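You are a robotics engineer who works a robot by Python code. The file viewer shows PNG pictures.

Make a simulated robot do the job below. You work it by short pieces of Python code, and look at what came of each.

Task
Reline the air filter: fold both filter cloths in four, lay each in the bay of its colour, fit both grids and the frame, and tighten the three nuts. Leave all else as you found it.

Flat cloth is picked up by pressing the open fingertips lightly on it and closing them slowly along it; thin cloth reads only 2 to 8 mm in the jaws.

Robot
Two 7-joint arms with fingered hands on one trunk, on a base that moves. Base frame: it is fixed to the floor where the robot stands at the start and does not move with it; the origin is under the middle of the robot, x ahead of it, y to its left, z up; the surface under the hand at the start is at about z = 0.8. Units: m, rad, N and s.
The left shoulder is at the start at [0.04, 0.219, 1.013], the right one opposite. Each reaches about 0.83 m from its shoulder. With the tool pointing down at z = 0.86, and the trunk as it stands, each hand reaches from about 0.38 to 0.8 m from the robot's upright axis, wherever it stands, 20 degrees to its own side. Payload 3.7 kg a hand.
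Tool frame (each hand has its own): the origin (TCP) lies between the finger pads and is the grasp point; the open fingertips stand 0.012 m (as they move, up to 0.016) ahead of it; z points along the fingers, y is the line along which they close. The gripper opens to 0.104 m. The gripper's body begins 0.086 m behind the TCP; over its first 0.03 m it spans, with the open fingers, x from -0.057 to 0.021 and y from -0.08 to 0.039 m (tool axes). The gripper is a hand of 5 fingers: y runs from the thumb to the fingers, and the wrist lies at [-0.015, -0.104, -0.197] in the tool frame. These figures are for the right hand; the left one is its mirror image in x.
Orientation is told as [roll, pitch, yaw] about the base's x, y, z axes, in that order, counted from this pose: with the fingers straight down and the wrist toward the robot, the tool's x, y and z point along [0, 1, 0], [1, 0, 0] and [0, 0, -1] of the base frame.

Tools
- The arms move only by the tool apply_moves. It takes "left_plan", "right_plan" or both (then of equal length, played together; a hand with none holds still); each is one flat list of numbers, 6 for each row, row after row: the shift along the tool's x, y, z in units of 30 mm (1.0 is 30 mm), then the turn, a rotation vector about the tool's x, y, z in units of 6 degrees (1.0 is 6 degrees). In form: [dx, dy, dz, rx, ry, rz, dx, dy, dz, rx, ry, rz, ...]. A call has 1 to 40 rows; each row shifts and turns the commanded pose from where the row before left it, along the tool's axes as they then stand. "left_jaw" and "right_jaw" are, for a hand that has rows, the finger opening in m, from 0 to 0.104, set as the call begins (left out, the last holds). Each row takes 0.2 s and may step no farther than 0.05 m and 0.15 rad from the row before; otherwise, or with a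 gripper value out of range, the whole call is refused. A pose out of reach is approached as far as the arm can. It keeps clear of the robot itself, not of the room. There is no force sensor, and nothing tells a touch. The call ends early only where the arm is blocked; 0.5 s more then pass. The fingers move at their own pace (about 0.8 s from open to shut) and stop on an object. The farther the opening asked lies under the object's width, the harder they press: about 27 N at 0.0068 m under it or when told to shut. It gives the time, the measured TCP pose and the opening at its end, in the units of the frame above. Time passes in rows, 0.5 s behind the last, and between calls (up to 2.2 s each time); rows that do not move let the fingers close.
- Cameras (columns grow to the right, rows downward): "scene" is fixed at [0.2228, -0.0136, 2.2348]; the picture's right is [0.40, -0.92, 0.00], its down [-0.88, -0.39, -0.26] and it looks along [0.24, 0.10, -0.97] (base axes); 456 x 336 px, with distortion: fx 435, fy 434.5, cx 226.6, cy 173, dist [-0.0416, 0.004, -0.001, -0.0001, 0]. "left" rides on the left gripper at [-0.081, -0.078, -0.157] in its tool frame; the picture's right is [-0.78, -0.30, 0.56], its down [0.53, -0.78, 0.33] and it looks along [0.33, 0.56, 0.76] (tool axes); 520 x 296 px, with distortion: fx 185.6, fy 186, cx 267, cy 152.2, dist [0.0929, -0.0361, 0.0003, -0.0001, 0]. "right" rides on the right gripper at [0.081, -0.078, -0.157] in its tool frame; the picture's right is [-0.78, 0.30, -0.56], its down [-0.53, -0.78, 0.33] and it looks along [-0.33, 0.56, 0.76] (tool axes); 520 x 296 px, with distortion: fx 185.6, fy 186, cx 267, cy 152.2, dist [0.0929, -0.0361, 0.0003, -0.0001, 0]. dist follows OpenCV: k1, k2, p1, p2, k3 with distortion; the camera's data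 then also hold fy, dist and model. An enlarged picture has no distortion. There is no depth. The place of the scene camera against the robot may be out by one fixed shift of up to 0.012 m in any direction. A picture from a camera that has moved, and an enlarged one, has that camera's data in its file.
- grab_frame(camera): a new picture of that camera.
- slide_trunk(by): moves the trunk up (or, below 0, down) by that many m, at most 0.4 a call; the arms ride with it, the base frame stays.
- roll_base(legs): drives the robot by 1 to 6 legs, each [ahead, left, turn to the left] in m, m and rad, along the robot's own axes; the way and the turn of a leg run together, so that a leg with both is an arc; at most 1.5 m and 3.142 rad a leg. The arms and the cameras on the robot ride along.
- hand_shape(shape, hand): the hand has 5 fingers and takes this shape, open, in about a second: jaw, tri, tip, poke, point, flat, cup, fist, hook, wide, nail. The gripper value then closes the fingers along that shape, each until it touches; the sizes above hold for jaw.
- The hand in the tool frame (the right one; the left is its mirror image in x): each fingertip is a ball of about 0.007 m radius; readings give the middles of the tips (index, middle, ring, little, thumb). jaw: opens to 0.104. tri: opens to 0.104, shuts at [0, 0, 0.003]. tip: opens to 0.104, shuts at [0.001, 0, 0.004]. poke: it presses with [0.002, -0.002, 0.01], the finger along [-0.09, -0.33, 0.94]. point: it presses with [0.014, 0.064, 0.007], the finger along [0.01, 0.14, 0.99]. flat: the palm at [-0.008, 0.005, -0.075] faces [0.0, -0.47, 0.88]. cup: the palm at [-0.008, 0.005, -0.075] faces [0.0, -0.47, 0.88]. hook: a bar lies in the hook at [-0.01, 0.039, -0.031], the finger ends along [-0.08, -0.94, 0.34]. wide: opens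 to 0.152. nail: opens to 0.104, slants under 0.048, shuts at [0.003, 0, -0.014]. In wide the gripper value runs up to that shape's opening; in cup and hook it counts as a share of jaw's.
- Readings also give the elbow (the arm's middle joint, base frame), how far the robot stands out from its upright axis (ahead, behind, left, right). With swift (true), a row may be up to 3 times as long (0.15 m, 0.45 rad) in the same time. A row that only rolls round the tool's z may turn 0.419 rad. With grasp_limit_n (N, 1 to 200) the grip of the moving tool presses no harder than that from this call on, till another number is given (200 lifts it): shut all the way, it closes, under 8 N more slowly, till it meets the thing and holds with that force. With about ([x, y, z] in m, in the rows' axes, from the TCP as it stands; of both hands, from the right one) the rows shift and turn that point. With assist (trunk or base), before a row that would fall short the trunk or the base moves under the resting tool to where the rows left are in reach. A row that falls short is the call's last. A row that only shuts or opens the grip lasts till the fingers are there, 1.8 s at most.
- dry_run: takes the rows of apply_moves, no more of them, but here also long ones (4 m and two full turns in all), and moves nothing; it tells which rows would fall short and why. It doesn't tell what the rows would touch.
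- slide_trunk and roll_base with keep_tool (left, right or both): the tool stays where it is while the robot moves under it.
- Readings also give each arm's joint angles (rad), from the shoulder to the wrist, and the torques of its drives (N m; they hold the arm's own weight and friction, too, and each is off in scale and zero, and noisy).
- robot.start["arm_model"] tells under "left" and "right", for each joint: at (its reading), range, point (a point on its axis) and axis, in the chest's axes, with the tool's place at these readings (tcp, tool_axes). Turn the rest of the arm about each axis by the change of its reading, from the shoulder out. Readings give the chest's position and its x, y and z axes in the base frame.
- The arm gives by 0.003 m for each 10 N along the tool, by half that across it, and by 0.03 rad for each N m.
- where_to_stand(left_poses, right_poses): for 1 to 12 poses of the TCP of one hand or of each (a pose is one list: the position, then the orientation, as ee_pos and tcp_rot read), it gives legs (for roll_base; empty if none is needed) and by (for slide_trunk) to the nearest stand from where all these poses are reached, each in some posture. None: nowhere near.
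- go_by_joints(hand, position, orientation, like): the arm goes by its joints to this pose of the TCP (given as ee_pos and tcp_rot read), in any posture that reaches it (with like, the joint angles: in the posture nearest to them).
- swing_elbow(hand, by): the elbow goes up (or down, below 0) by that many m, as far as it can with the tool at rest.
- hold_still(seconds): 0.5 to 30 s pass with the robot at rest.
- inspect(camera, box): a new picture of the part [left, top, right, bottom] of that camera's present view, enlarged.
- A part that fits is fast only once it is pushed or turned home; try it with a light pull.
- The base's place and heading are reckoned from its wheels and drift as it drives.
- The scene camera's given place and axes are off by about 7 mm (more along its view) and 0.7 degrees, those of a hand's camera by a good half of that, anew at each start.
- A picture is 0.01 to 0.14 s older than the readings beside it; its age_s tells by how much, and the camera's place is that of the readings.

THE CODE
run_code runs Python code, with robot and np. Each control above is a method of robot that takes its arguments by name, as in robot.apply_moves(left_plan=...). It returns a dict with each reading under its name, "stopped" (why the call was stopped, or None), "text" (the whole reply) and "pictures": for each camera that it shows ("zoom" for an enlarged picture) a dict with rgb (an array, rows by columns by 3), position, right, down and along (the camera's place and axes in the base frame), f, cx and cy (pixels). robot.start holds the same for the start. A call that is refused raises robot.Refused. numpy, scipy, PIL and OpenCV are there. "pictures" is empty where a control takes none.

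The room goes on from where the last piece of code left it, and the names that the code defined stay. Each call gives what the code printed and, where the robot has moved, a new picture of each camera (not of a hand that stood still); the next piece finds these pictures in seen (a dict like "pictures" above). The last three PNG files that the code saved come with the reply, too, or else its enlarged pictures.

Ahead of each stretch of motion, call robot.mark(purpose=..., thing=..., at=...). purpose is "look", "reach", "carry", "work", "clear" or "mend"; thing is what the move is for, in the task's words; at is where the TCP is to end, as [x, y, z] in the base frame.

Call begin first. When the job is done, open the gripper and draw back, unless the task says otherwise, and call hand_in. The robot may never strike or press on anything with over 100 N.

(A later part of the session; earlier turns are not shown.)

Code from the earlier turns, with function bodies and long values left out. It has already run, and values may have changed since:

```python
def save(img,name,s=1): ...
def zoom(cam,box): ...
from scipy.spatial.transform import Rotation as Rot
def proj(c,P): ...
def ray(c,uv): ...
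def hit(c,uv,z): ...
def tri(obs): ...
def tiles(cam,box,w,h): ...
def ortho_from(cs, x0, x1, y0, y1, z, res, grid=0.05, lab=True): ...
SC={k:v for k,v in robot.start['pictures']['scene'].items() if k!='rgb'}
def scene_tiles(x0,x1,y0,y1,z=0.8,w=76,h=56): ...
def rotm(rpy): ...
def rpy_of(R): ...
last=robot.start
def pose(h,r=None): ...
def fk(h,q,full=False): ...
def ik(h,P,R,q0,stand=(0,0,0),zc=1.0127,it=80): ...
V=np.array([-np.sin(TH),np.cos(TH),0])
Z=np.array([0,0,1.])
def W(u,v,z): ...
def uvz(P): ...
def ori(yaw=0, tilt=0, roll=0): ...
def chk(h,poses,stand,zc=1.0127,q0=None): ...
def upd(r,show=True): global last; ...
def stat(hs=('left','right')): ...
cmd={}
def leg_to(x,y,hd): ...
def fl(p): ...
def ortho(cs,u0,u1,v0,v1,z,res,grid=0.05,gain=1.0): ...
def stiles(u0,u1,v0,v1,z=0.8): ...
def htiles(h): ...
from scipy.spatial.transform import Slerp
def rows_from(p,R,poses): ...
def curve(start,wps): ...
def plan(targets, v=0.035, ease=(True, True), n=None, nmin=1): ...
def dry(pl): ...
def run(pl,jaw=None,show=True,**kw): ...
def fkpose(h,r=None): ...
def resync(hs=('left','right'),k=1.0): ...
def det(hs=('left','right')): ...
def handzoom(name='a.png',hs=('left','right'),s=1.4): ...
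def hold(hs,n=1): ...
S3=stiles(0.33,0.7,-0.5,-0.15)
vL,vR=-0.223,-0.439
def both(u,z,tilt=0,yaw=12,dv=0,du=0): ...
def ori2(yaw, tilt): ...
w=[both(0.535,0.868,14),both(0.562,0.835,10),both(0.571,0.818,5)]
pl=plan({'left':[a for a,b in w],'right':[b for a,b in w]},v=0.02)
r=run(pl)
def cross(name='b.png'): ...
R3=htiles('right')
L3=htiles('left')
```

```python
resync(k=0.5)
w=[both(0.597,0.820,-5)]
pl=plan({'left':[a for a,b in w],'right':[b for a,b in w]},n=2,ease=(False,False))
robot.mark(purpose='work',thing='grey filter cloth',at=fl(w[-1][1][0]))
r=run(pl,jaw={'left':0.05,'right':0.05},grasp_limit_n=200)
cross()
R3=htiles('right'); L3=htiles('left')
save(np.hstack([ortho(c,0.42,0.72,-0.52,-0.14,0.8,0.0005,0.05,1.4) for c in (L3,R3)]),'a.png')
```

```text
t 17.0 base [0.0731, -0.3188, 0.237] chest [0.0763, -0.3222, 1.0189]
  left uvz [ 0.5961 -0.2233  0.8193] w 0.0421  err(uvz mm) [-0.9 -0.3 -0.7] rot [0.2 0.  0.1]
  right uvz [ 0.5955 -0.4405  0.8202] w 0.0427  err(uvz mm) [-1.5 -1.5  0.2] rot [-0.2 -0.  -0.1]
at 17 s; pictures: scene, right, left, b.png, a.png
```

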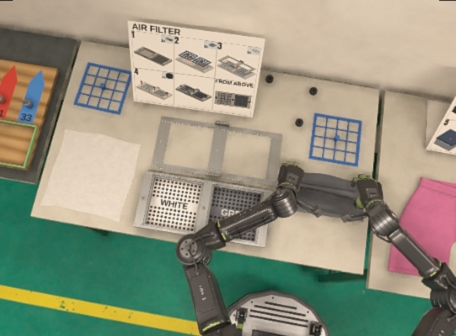

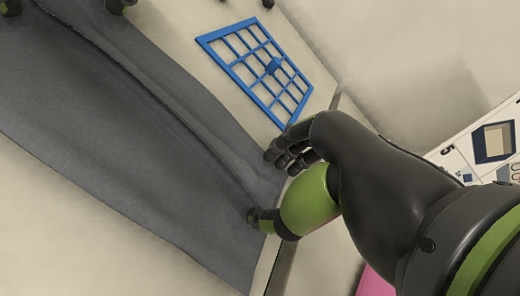

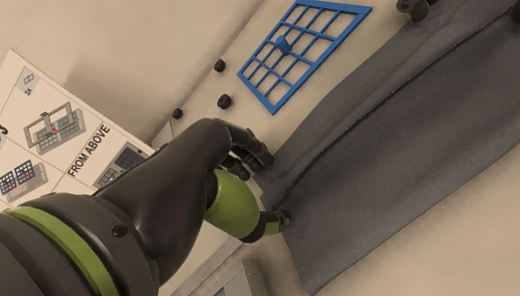

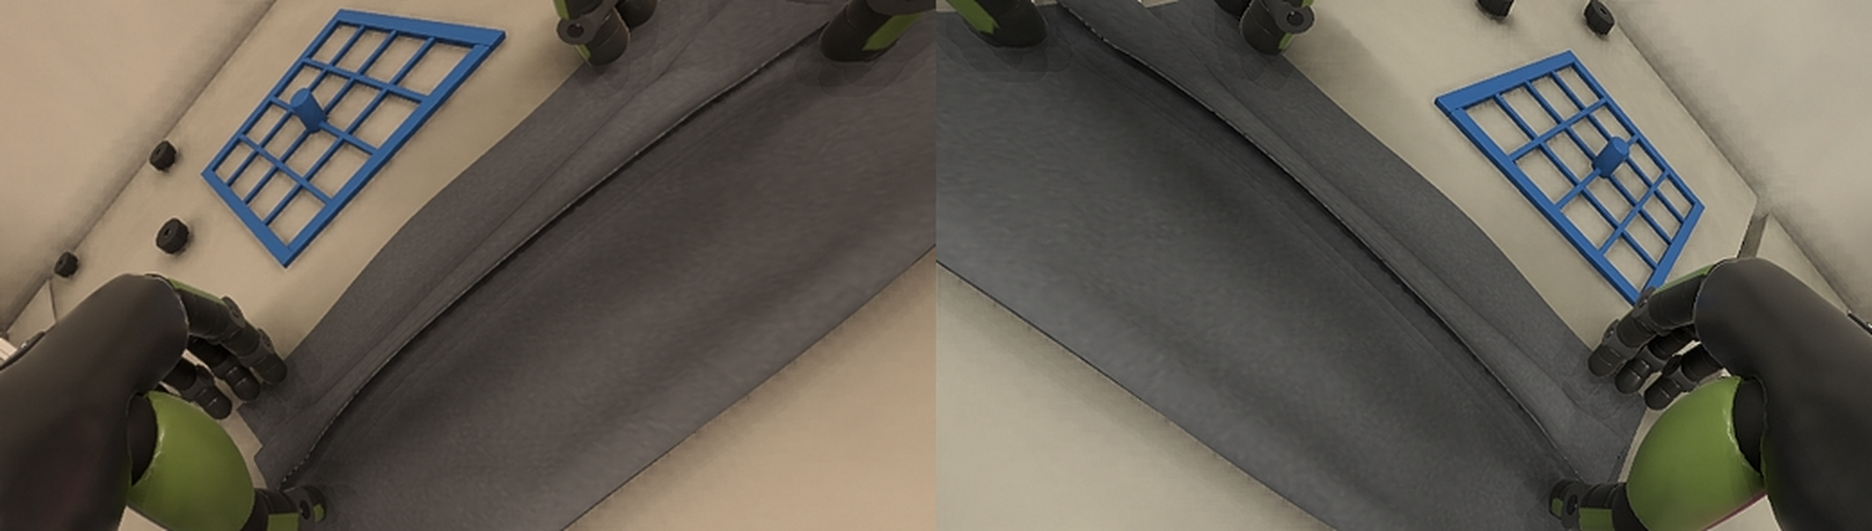

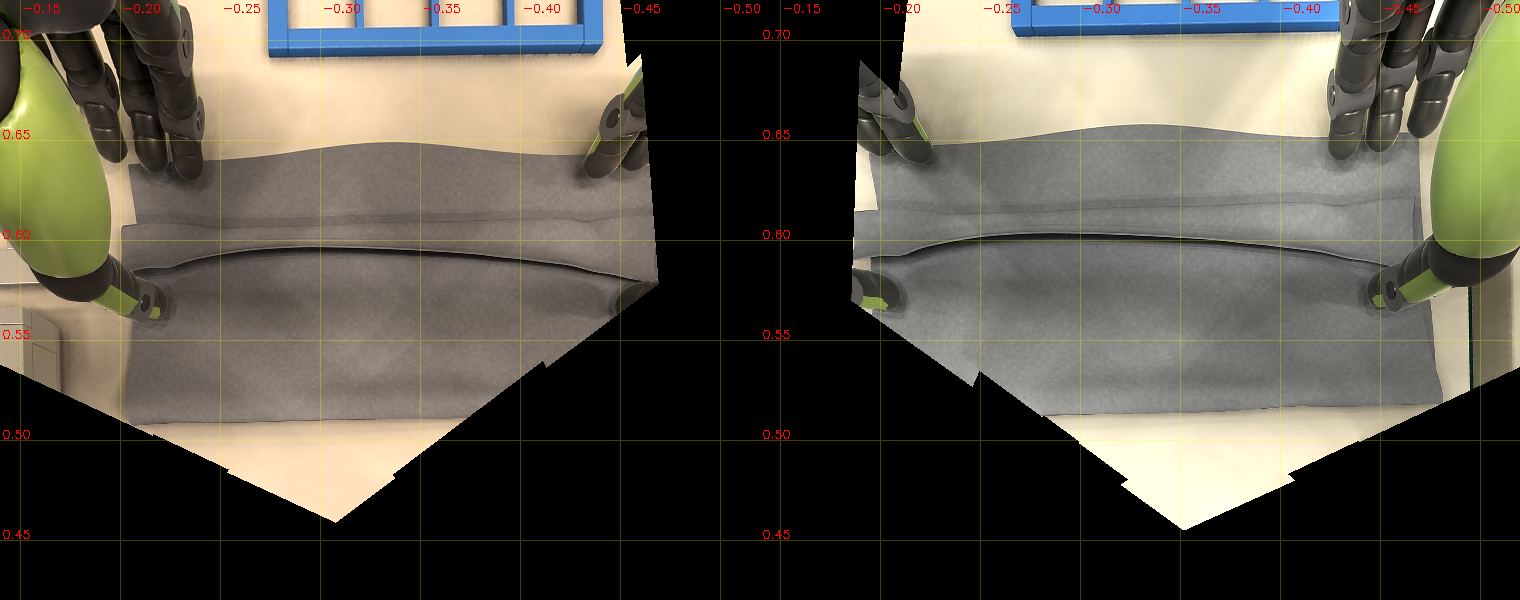

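```python
cross(); handzoom()
save(np.hstack([zoom('left',[400,0,520,70])['rgb'],zoom('right',[10,0,130,70])['rgb']]),'c.png',1.5)
```

```text
at 17 s; pictures: b.png, a.png, c.png
```

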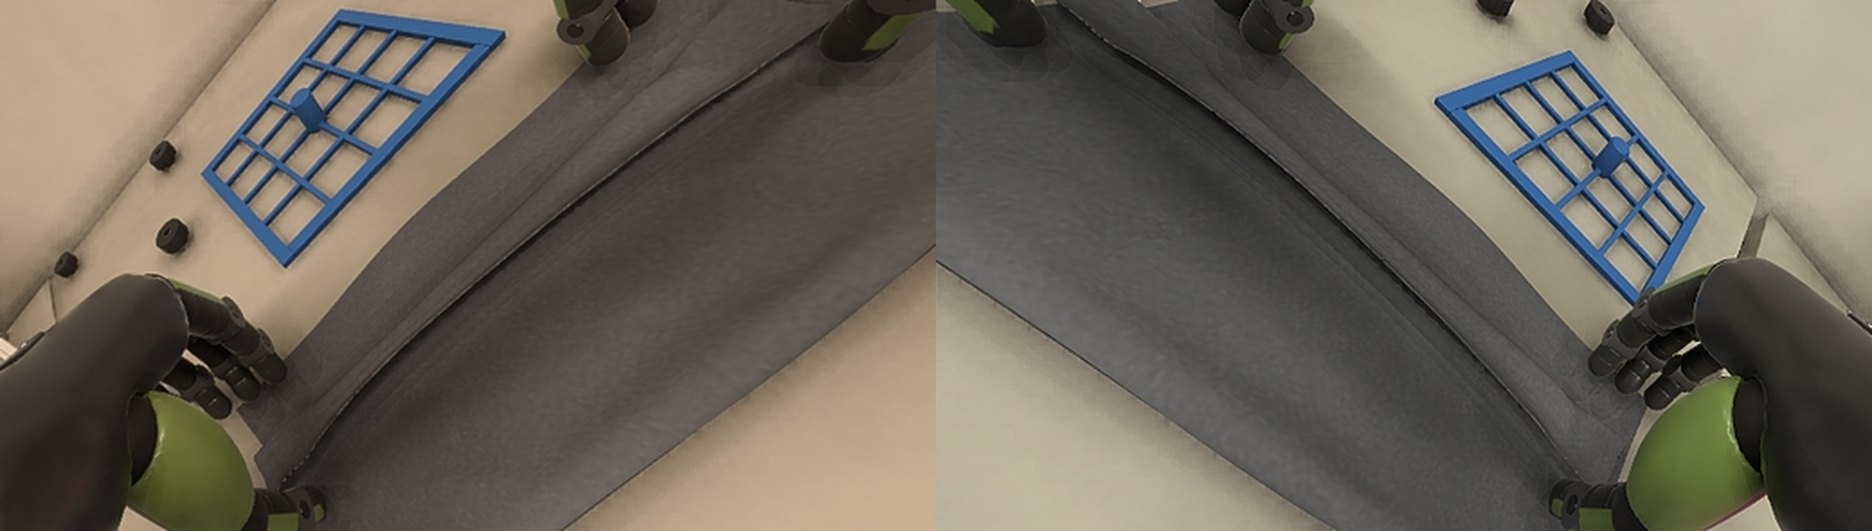

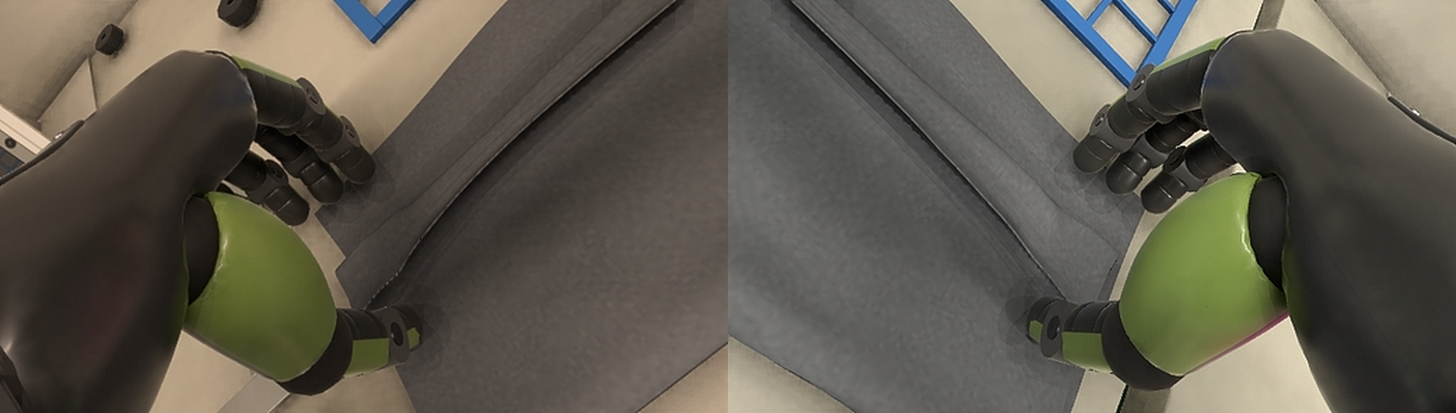

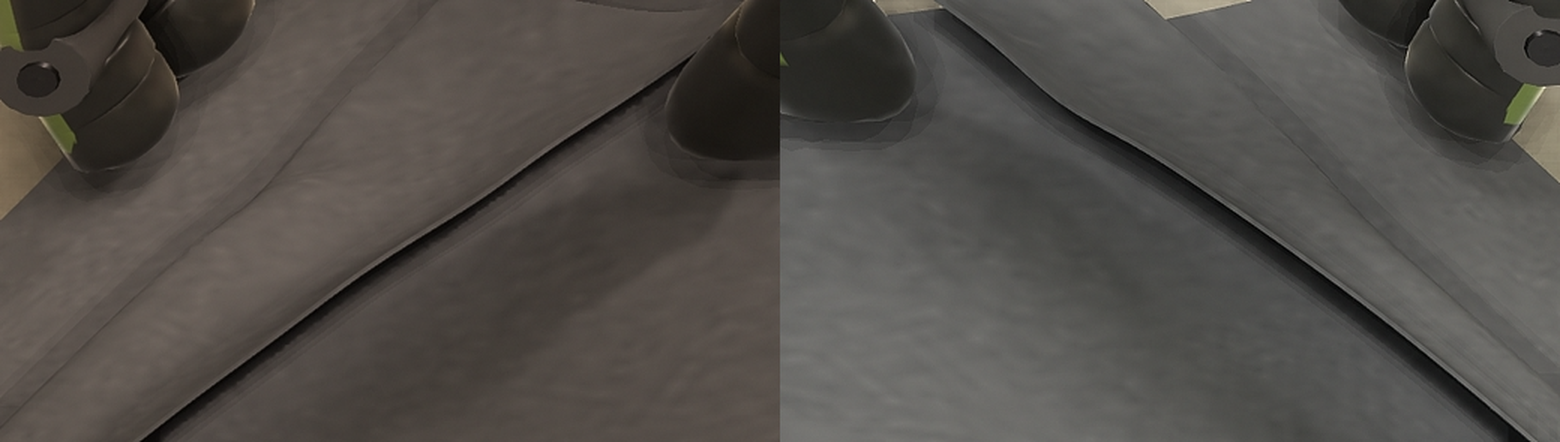

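```python
w=[both(0.607,0.8205,-10,dv=-0.003),both(0.645,0.8215,-12,dv=-0.006)]
pl=plan({'left':[a for a,b in w],'right':[b for a,b in w]},v=0.012)
robot.mark(purpose='work',thing='grey filter cloth',at=fl(w[-1][1][0]))
r=run(pl)
det()
cross()
R3=htiles('right'); L3=htiles('left')
save(np.hstack([ortho(c,0.42,0.72,-0.52,-0.14,0.8,0.0005,0.05,1.4) for c in (L3,R3)]),'a.png')
```

```text
t 19.1 base [0.0731, -0.3188, 0.237] chest [0.0765, -0.3223, 1.0189]
  left uvz [ 0.6447 -0.2276  0.8185] w 0.0495  err(uvz mm) [-0.3  1.4 -3. ] rot [0.2 0.  0.1]
  right uvz [ 0.6462 -0.4336  0.8219] w 0.05  err(uvz mm) [ 1.2 -0.6  0.4] rot [ 0.   0.1 -0. ]
left fk [ 0.6424 -0.2297  0.8214] tq [15.72, 2.1, 6.14, 3.69, -0.49, 0.78, -0.02] tips [[-0.0055, 0.0323, 0.0046], [0.0113, 0.0317, 0.0047], [0.0284, 0.0329, -0.0001], [0.0418, 0.0348, -0.0129], [-0.0004, -0.0331, 0.003]]
right fk [ 0.6455 -0.4338  0.8234] tq [17.6, 0.14, 7.07, 1.71, -0.57, -0.71, 0.0] tips [[0.0063, 0.0323, 0.0035], [-0.0106, 0.0314, 0.0044], [-0.0265, 0.0318, 0.0002], [-0.0433, 0.034, -0.0126], [0.0, -0.0334, 0.0026]]
at 19 s; pictures: scene, right, left, b.png, a.png
```

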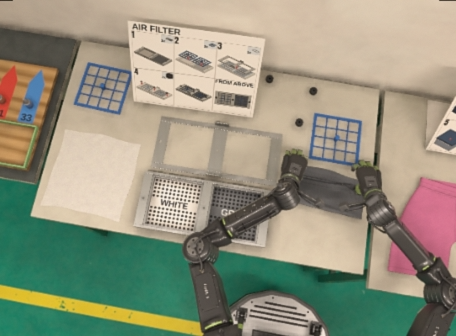

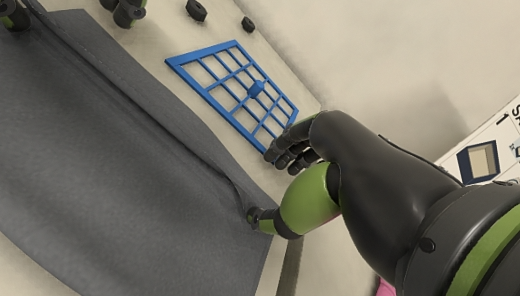

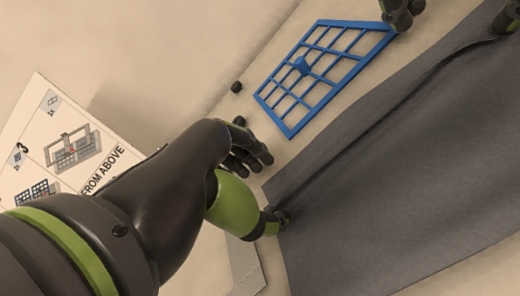

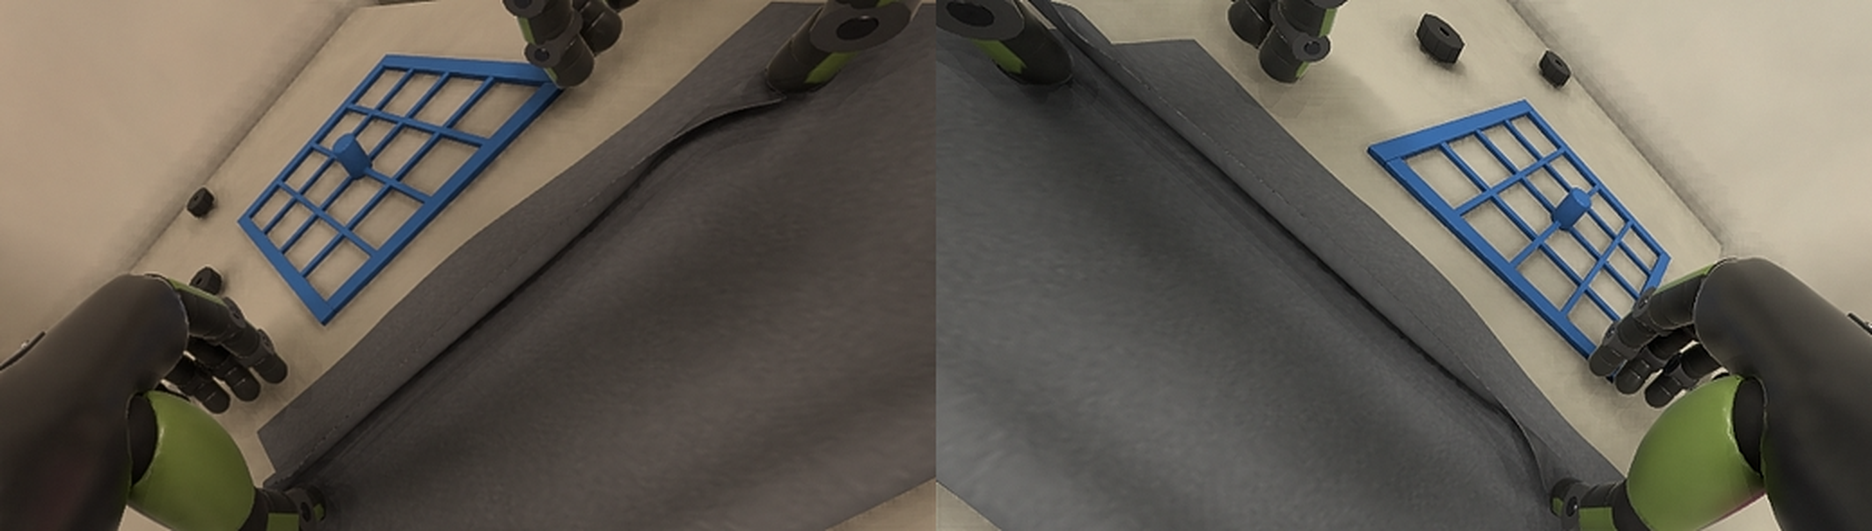

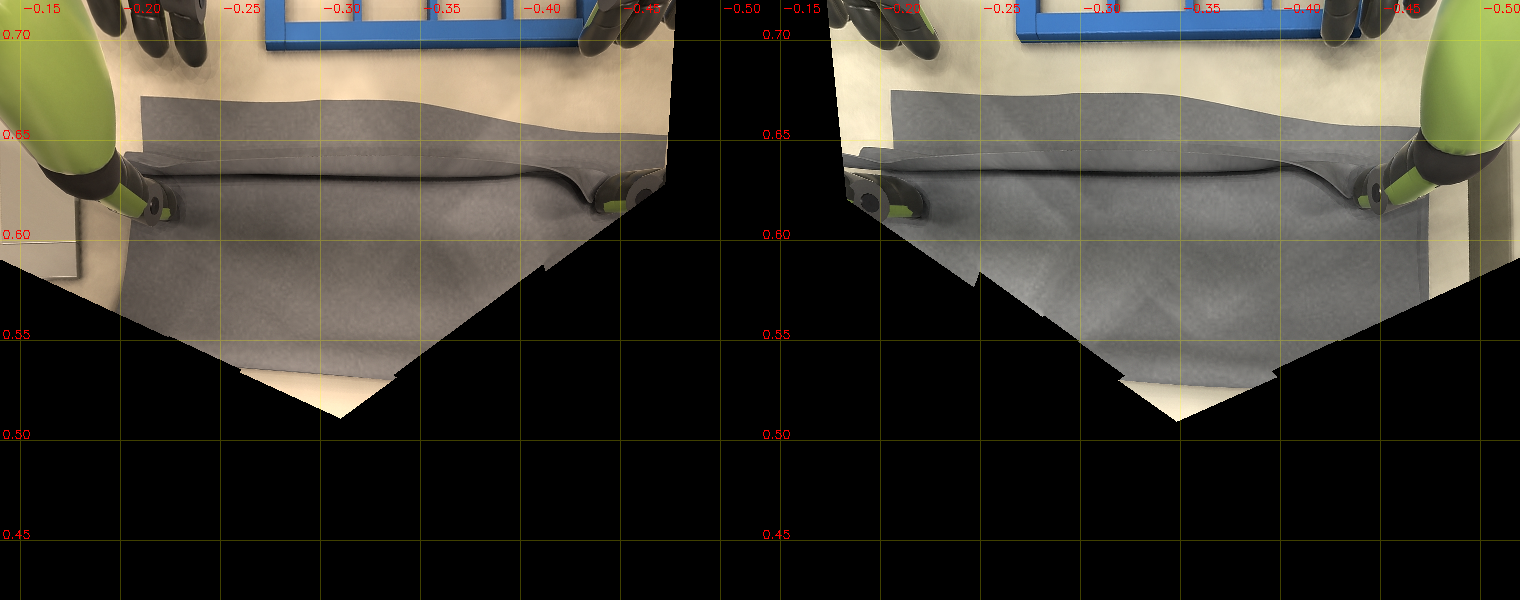

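```python
handzoom()
save(np.hstack([zoom('left',[400,0,520,70])['rgb'],zoom('right',[0,0,120,70])['rgb']]),'c.png',1.5)
S3=stiles(0.45,0.72,-0.5,-0.15); save(ortho(S3,0.42,0.72,-0.52,-0.14,0.8,0.0004,0.05,1.4),'b.png')
```

```text
at 19 s; pictures: a.png, c.png, b.png
```

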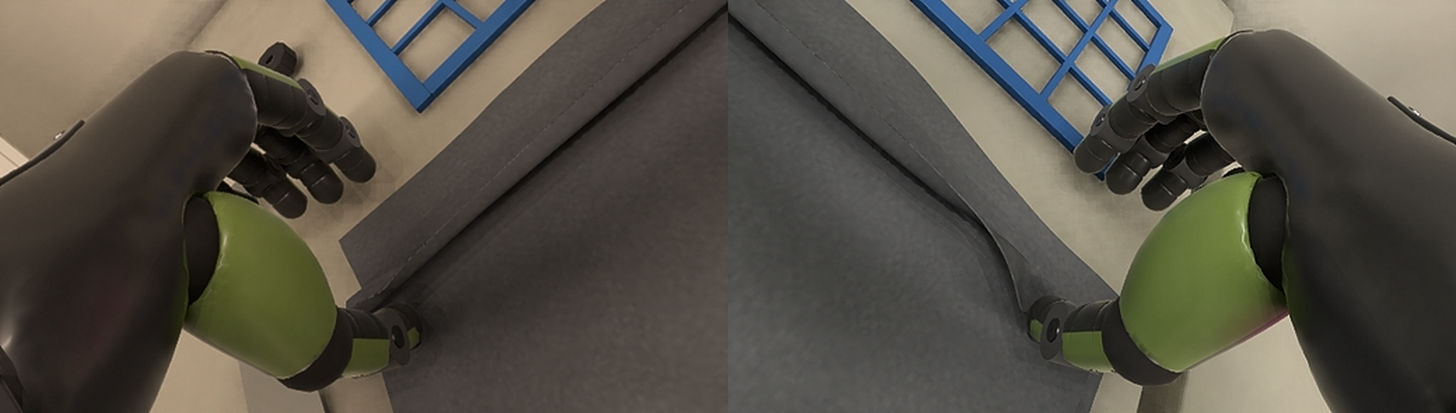

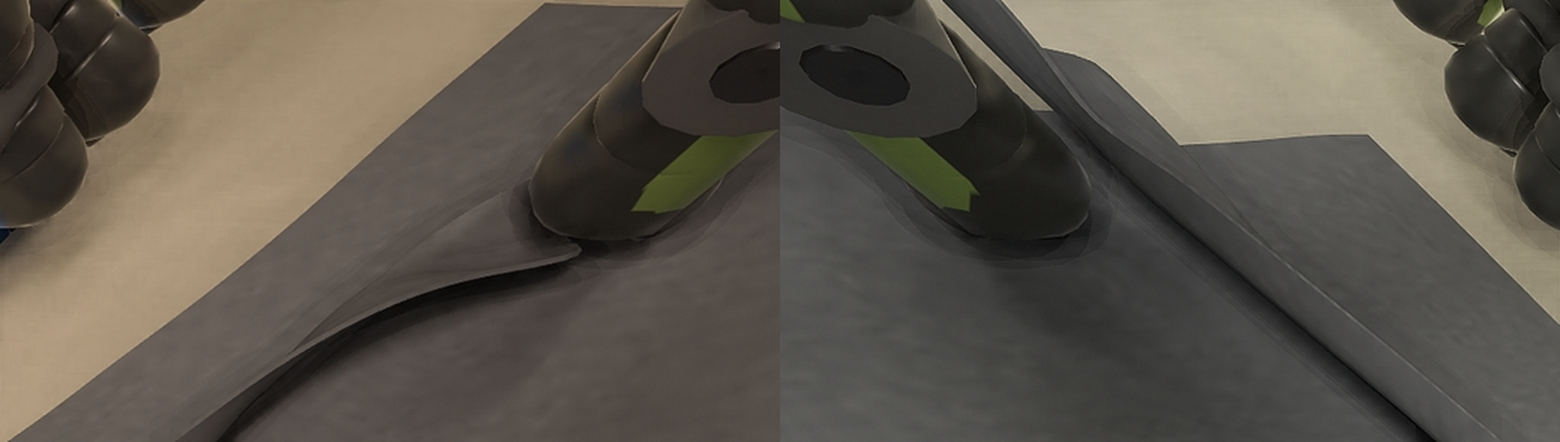

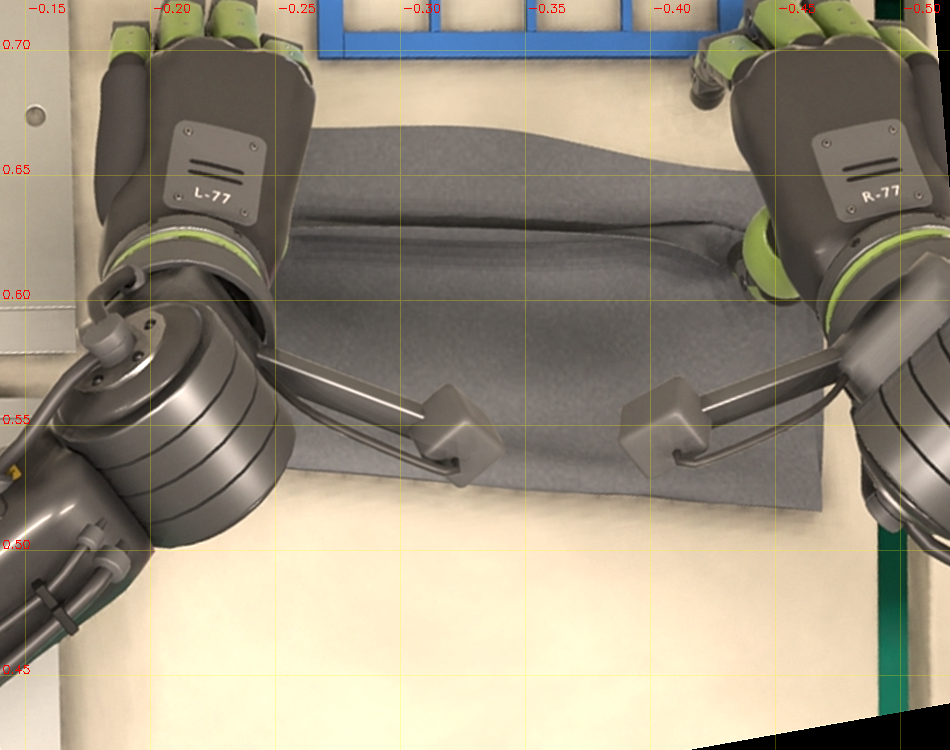

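```python
pl=plan({'left':[(W(0.647,-0.231,0.828),ori2(-12,-12)),(W(0.662,-0.24,0.828),ori2(-12,-12)),(W(0.678,-0.262,0.828),ori2(-12,-12))],
         'right':[(W(0.643,-0.436,0.845),ori2(12,-12)),(W(0.635,-0.45,0.865),ori2(12,-10)),(W(0.62,-0.475,0.88),ori2(14,-6))]},v=0.015)
robot.mark(purpose='work',thing='grey filter cloth',at=fl(pl['left'][-1][0]))
r=run(pl)
cross()
R3=htiles('right'); L3=htiles('left')
save(np.hstack([ortho(c,0.42,0.72,-0.52,-0.14,0.8,0.0005,0.05,1.4) for c in (L3,R3)]),'a.png')
```

```text
t 21.6 base [0.0731, -0.3188, 0.237] chest [0.0759, -0.3216, 1.009]
  left uvz [ 0.6771 -0.263   0.8289] w 0.0495  err(uvz mm) [-0.9 -1.   0.9] rot [ 0.3 -0.1  0.1]
  right uvz [ 0.6209 -0.4755  0.8805] w 0.05  err(uvz mm) [ 0.9 -0.5  0.5] rot [-0.2 -0.2 -0.1]
at 23 s; pictures: scene, right, left, b.png, a.png
```

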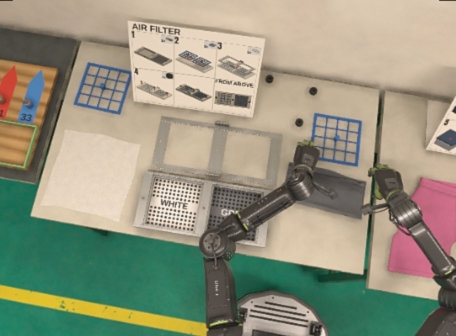

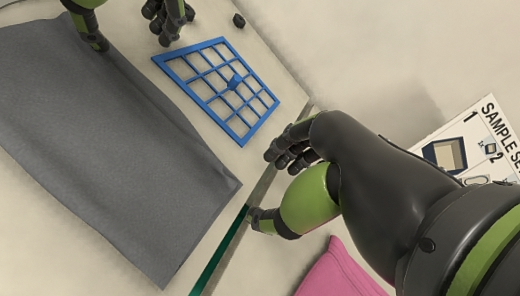

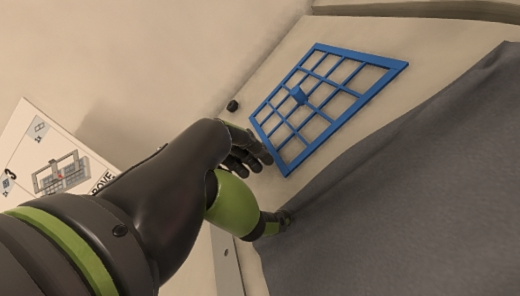

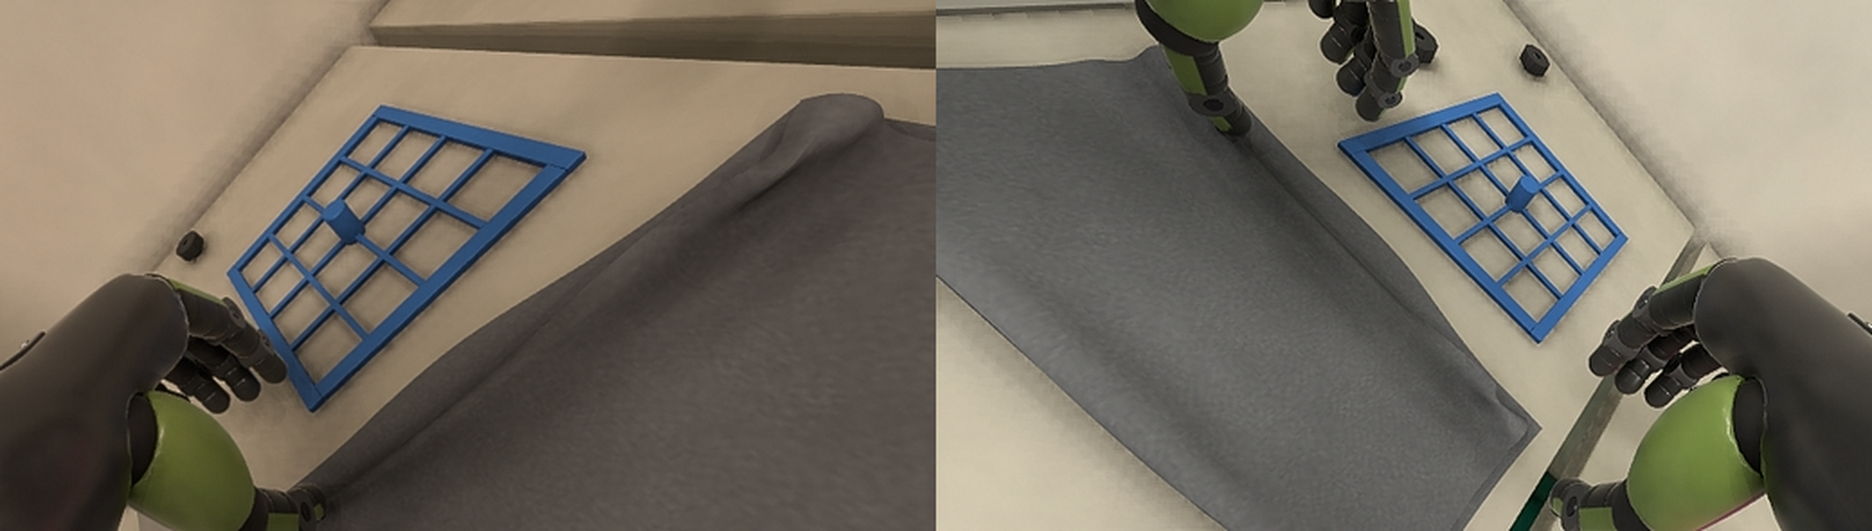

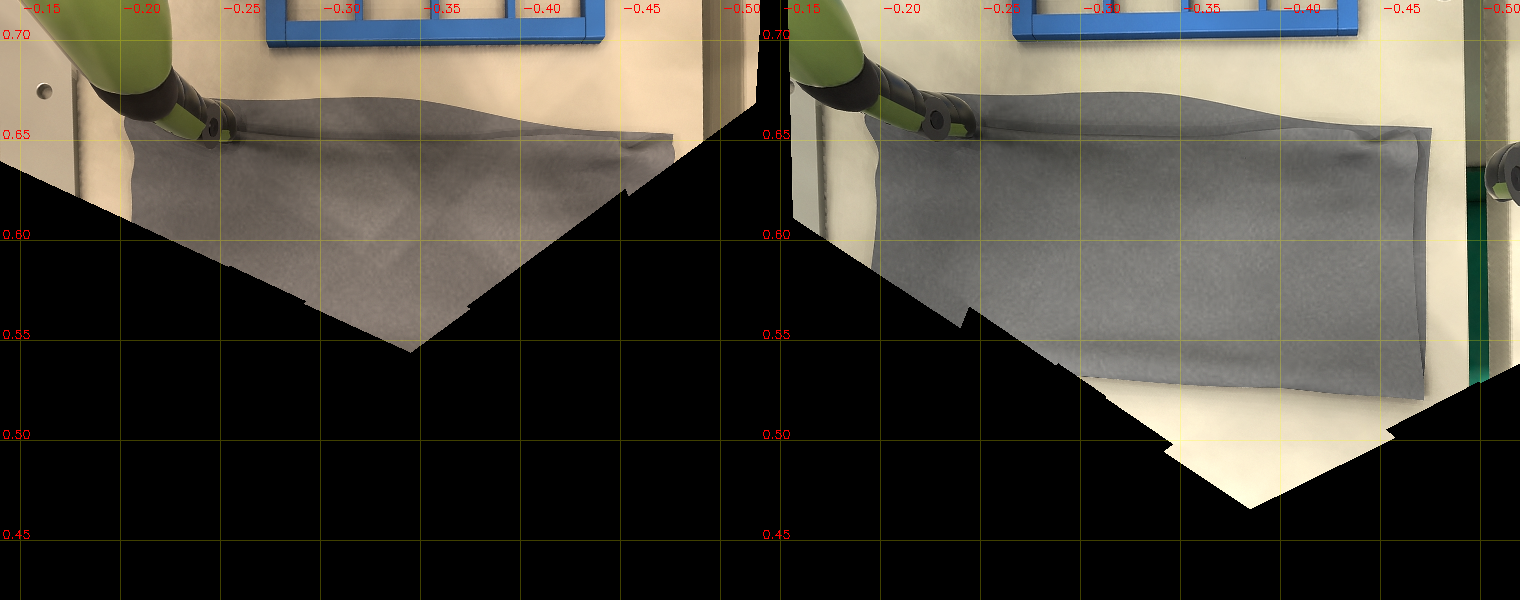

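```python
resync(k=0.5)
g=W(0.600,-0.235,0.842)
pl=plan({'left':[(W(0.665,-0.258,0.86),ori2(-25,-8)),(W(0.62,-0.24,0.865),ori(-75)),(g,ori(-94))]},v=0.04)
print(len(pl['left']))
robot.mark(purpose='reach',thing='grey filter cloth',at=fl(g))
r=run(pl,jaw={'left':0.034})
R3=htiles('right'); L3=htiles('left')
save(np.hstack([ortho(c,0.42,0.72,-0.52,-0.14,0.802,0.0005,0.05,1.4) for c in (L3,R3)]),'a.png')
det(['left'])
```

```text
14
t 25.8 base [0.0731, -0.3188, 0.237] chest [0.0756, -0.3219, 1.0127]
  left uvz [ 0.6004 -0.234   0.8404] w 0.0339  err(uvz mm) [ 0.4  1.  -1.6] rot [-0.1 -0.3  0.1]
  right uvz [ 0.6209 -0.4753  0.8804] w 0.05  err(uvz mm) [ 0.5 -0.1  0.1] rot [-0.1 -0.1 -0. ]
left fk [ 0.598  -0.2346  0.844 ] tq [18.2, 1.24, 3.85, 4.09, 0.92, 0.42, -0.09] tips [[-0.0062, 0.0237, 0.0041], [0.0111, 0.0236, 0.004], [0.028, 0.0256, -0.0001], [0.0435, 0.0253, -0.0129], [-0.0002, -0.0249, 0.0029]]
at 26 s; pictures: scene, left, a.png
```

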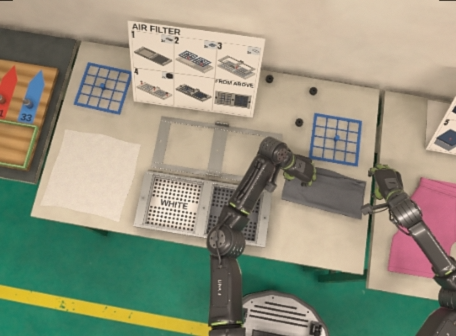

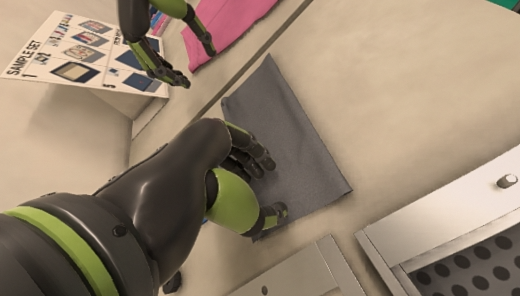

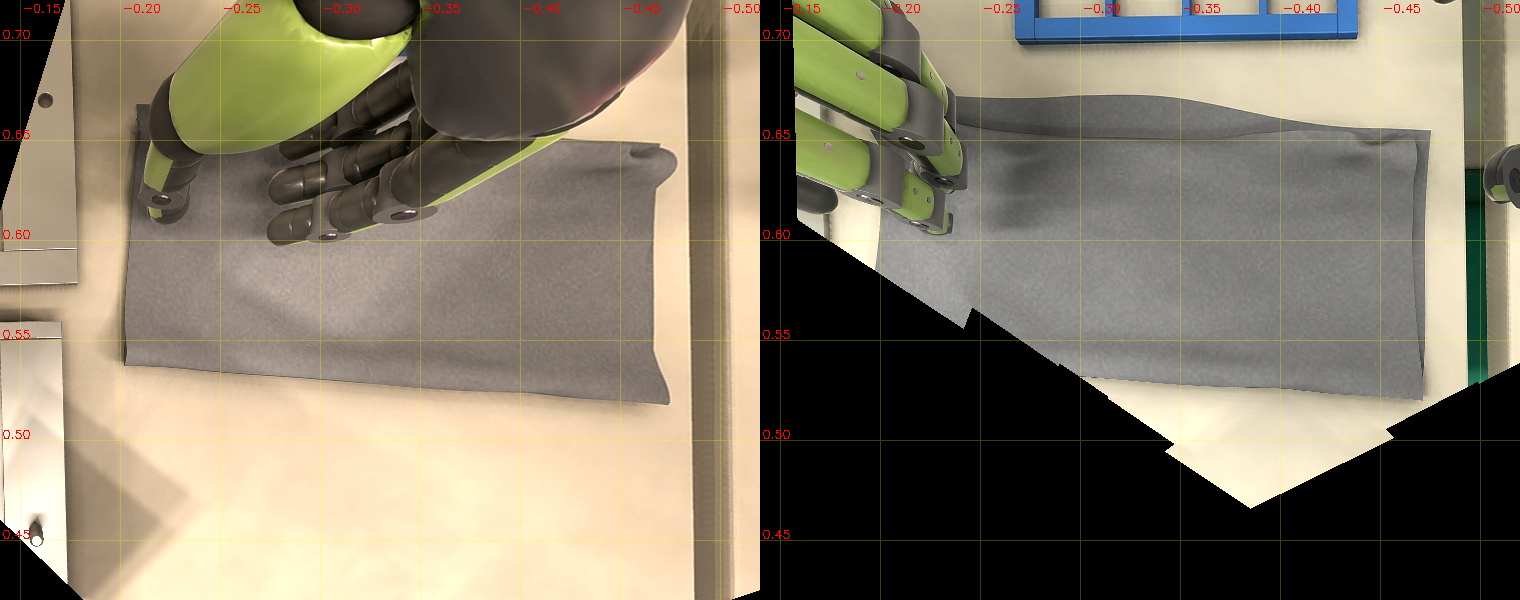

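```python
def look(cam,P,half=22,s=1):
    c={'scene':SC}.get(cam) or robot.grab_frame(camera=cam)['pictures'][cam]
    u,v=proj(c,P); Wd,H=(456,336) if cam=='scene' else (520,296)
    hw=half*Wd/H
    u=np.clip(u,hw,Wd-hw); v=np.clip(v,half,H-half)
    return zoom(cam,[int(u-hw),int(v-half),int(u+hw),int(v+half)])
P=W(0.64,-0.455,0.805)
a=look('right',P,25)['rgb']; b=look('left',P,25)['rgb']; c=look('scene',P,20)['rgb']
print(a.shape,b.shape,c.shape)
def hs(ims):
    H=max(i.shape[0] for i in ims); return np.hstack([np.pad(i,((0,H-i.shape[0]),(0,0),(0,0))) for i in ims])
def vs(ims):
    Wd=max(i.shape[1] for i in ims); return np.vstack([np.pad(i,((0,0),(0,Wd-i.shape[1]),(0,0))) for i in ims])
def gain(i,g): return np.clip(i.astype(float)*g,0,255).astype(np.uint8)
save(gain(hs([a,b,c]),1.5),'a.png',1.2)
```

```text
(295, 520, 3) (295, 520, 3) (334, 456, 3)
at 26 s; pictures: a.png
```

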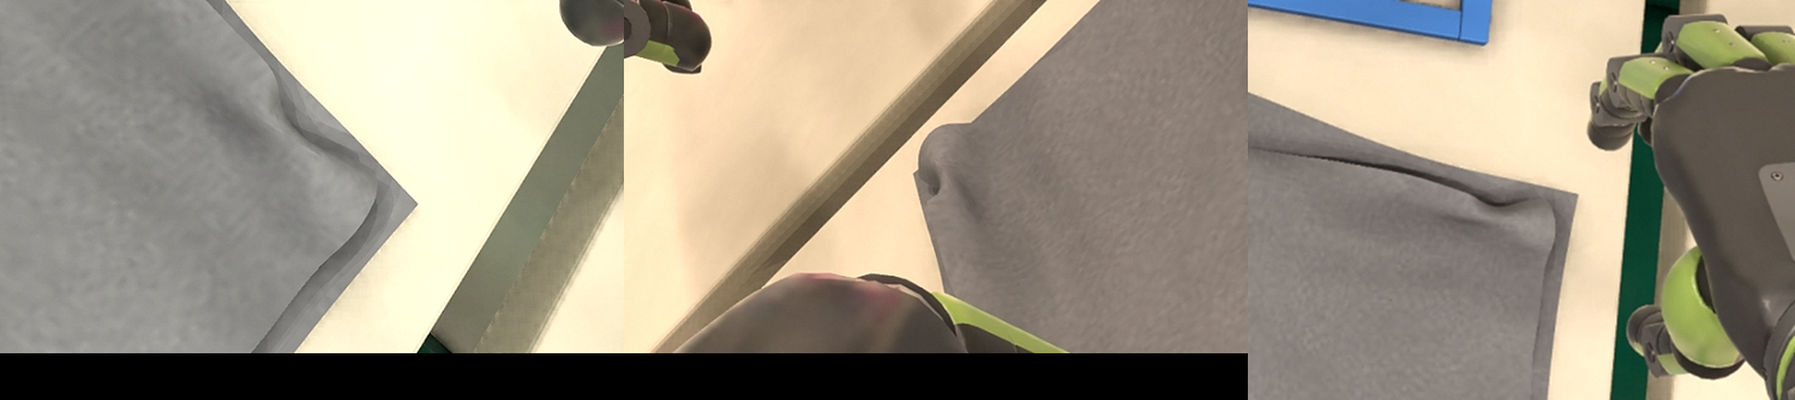

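```python
g=W(0.600,-0.2365,0.8100)
robot.mark(purpose='reach',thing='grey filter cloth',at=fl(g))
r=run(plan({'left':[(g+0.012*Z,ori(-94)),(g,ori(-94))]},v=0.012)); det(['left'])
robot.mark(purpose='work',thing='grey filter cloth',at=fl(g))
r=run(hold(['left'],7),jaw={'left':0},grasp_limit_n=7); det(['left'])
R3=htiles('right'); L3=htiles('left')
save(np.hstack([ortho(c,0.42,0.72,-0.52,-0.14,0.802,0.0005,0.05,1.4) for c in (L3,R3)]),'a.png')
save(gain(zoom('left',[200,110,400,250])['rgb'],1.4),'b.png',2)
```

```text
t 26.9 base [0.0731, -0.3188, 0.237] chest [0.0766, -0.3221, 1.0132]
  left uvz [ 0.5994 -0.2355  0.8124] w 0.0341  err(uvz mm) [-0.6  1.   2.4] rot [-0.2 -0.4  0.1]
  right uvz [ 0.6204 -0.4753  0.8808] w 0.05  err(uvz mm) [-0.  -0.1  0.6] rot [-0.1 -0.1 -0. ]
left fk [ 0.5993 -0.2358  0.8148] tq [15.88, 1.29, 2.9, 4.24, 0.64, 0.33, -0.16] tips [[-0.0062, 0.0237, 0.0041], [0.0111, 0.0236, 0.004], [0.028, 0.0256, -0.0001], [0.0435, 0.0253, -0.0129], [-0.0002, -0.0249, 0.0029]]
t 28.8 base [0.0731, -0.3188, 0.237] chest [0.0764, -0.3224, 1.0132]
  left uvz [ 0.6005 -0.2355  0.8141] w 0.0001  err(uvz mm) [0.5 1.  4.1] rot [-0.3 -0.5  0.1]
  right uvz [ 0.6207 -0.4757  0.8805] w 0.05  err(uvz mm) [ 0.2 -0.4  0.2] rot [-0.1 -0.1 -0. ]
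left fk [ 0.5996 -0.2368  0.8163] tq [15.35, 1.33, 2.64, 3.86, 0.15, 0.23, -0.2] tips [[-0.0066, 0.0045, 0.005], [0.0118, 0.0038, 0.0054], [0.0281, 0.0004, -0.0001], [0.0431, 0.0021, -0.012], [0.0003, -0.0099, 0.0051]]
at 29 s; pictures: scene, left, a.png, b.png
```

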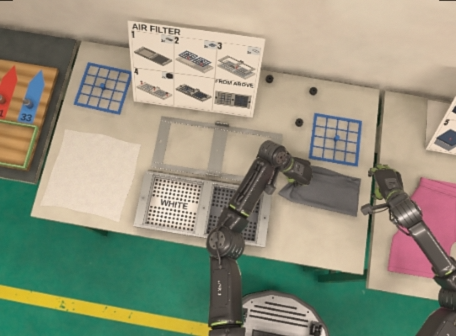

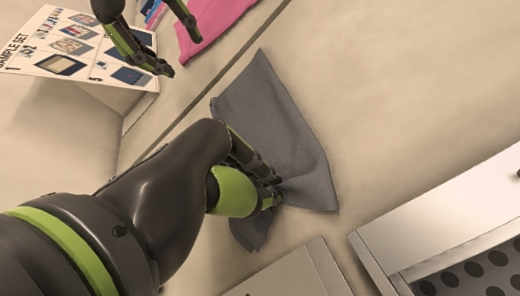

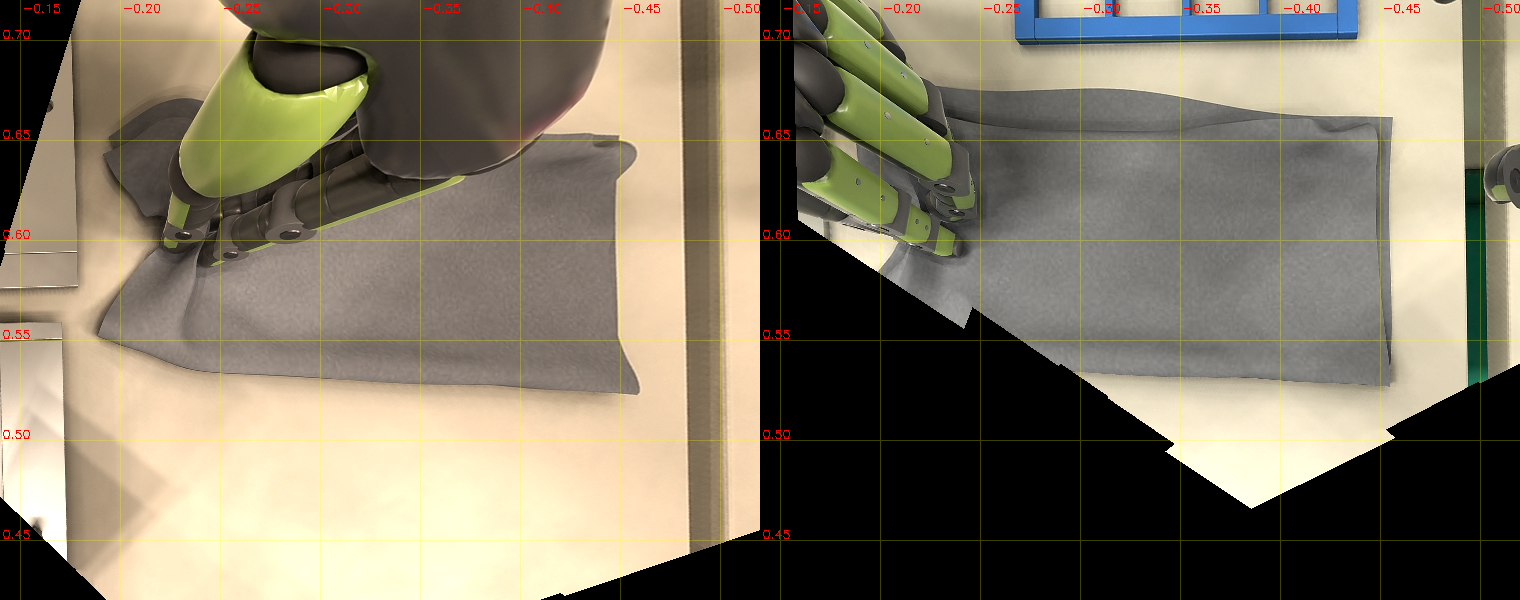

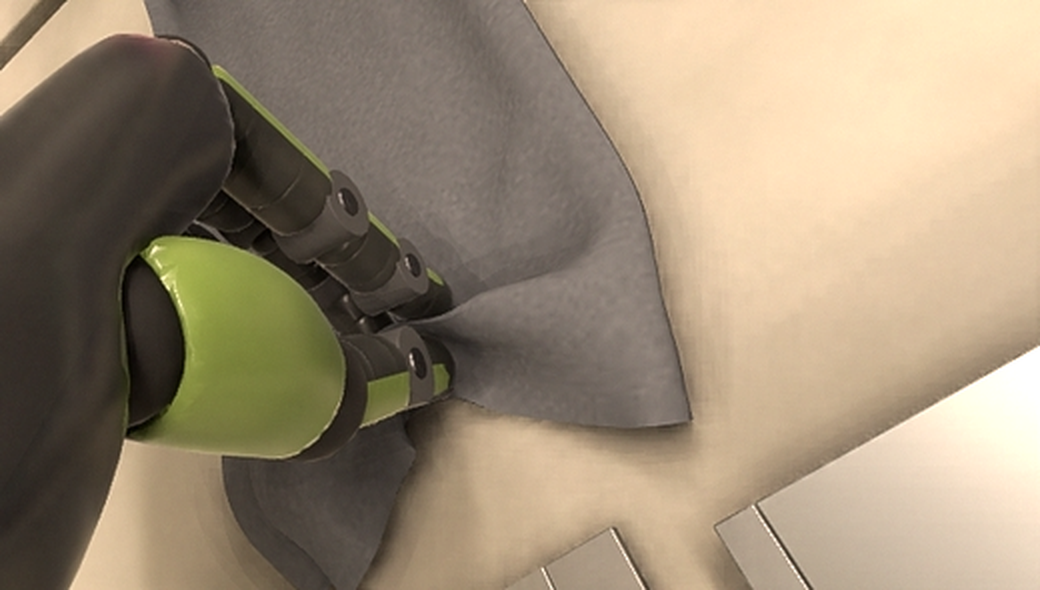

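```python
print(last['left_joint angles'],last['right_joint angles'])
def stand_now():
    c=last['chest position']; return (c[0],c[1],last['robot x, y, heading'][2]),c[2]
def chk2(h,poses,stand=None,zc=None,q0=None,step=0.03):
    st,z=stand_now(); st=stand or st; z=zc or z
    q=np.array(q0 if q0 is not None else last[h+'_joint angles']); prev=None
    for P,R in poses:
        if prev is not None:
            n=int(max(np.linalg.norm(P-prev[0])/0.05,Rot.from_matrix(prev[1].T@R).magnitude()/0.3))+1
            sl=Slerp([0,1],Rot.from_matrix([prev[1],R]))
            for t in np.linspace(0,1,n+1)[1:-1]: q,e,m=ik(h,prev[0]+t*(P-prev[0]),sl(t).as_matrix(),q,st,z,30)
        q,e,m=ik(h,P,R,q,st,z); prev=(P,R)
        print('  ',h,uvz(P).round(3),'err %.0f m %.2f'%(e*1000,m),q.round(2))
    return q
chk2('left',[cmd['left'],(W(0.648,-0.335,0.81),ori(-94)),(W(0.58,-0.39,0.96),ori(-90)),(W(0.53,-0.24,0.82),ori(-90))])
chk2('right',[cmd['right'],(W(0.548,-0.34,0.81),ori(86)),(W(0.48,-0.39,0.96),ori(90)),(W(0.43,-0.24,0.82),ori(90))])
q=np.array(last['right_joint angles']); qf=q.copy(); qf[4]+=np.pi; qf[5]*=-1; qf[6]+=np.pi
print(fk('right',q)[0],fk('right',qf)[0])
chk2('right',[cmd['right'],(W(0.548,-0.34,0.81),ori(86)),(W(0.48,-0.39,0.96),ori(90)),(W(0.43,-0.24,0.82),ori(90))],q0=qf)
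```

```text
[1.363, 0.26, -0.944, 0.745, 1.62, -1.562, -1.215] [1.449, 0.611, -1.206, 1.52, -2.147, 1.257, -2.519]
   left [ 0.6   -0.236  0.81 ] err 0 m 0.49 [ 1.4   0.27 -1.1   0.71  1.75 -1.51 -1.24]
   left [ 0.648 -0.335  0.81 ] err 36 m 0.02 [ 1.54 -0.16 -1.09  0.05  1.72 -1.46 -1.46]
   left [ 0.58 -0.39  0.96] err 10 m 0.02 [ 1.8  -0.27 -0.97  0.05  1.65 -1.6  -1.16]
   left [ 0.53 -0.24  0.82] err 115 m 0.02 [ 1.55 -0.03 -0.89  0.05  1.54 -1.7  -1.48]
   right [ 0.62  -0.475  0.88 ] err 0 m 0.62 [ 1.73  0.65 -1.65  1.52 -1.95  1.03 -2.39]
   right [ 0.548 -0.34   0.81 ] err 167 m 0.02 [ 2.05  0.44 -2.29  1.75 -1.69  0.29 -2.98]
   right [ 0.48 -0.39  0.96] err 199 m 0.02 [ 1.35  0.53 -0.78  1.86 -1.58  1.62 -2.98]
   right [ 0.43 -0.24  0.82] err 152 m 0.02 [ 2.01  0.33 -2.09  1.81 -1.49  0.49 -2.98]
[ 0.62243957 -0.14370114 -0.12915478] [ 0.62238654 -0.1436445  -0.12919223]
   right [ 0.62  -0.475  0.88 ] err 0 m 0.78 [ 1.48  0.62 -1.26  1.52  1.02 -1.23  0.64]
   right [ 0.548 -0.34   0.81 ] err 0 m 0.73 [ 1.37  0.33 -1.21  1.18  1.7  -1.27 -0.74]
   right [ 0.48 -0.39  0.96] err 0 m 0.56 [ 1.63  0.54 -1.2   1.45  1.95 -1.45 -0.59]
   right [ 0.43 -0.24  0.82] err 0 m 0.67 [ 1.41  0.27 -1.34  1.58  1.6  -1.13 -0.31]
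at 29 s; pictures: none, as the robot has not moved
```

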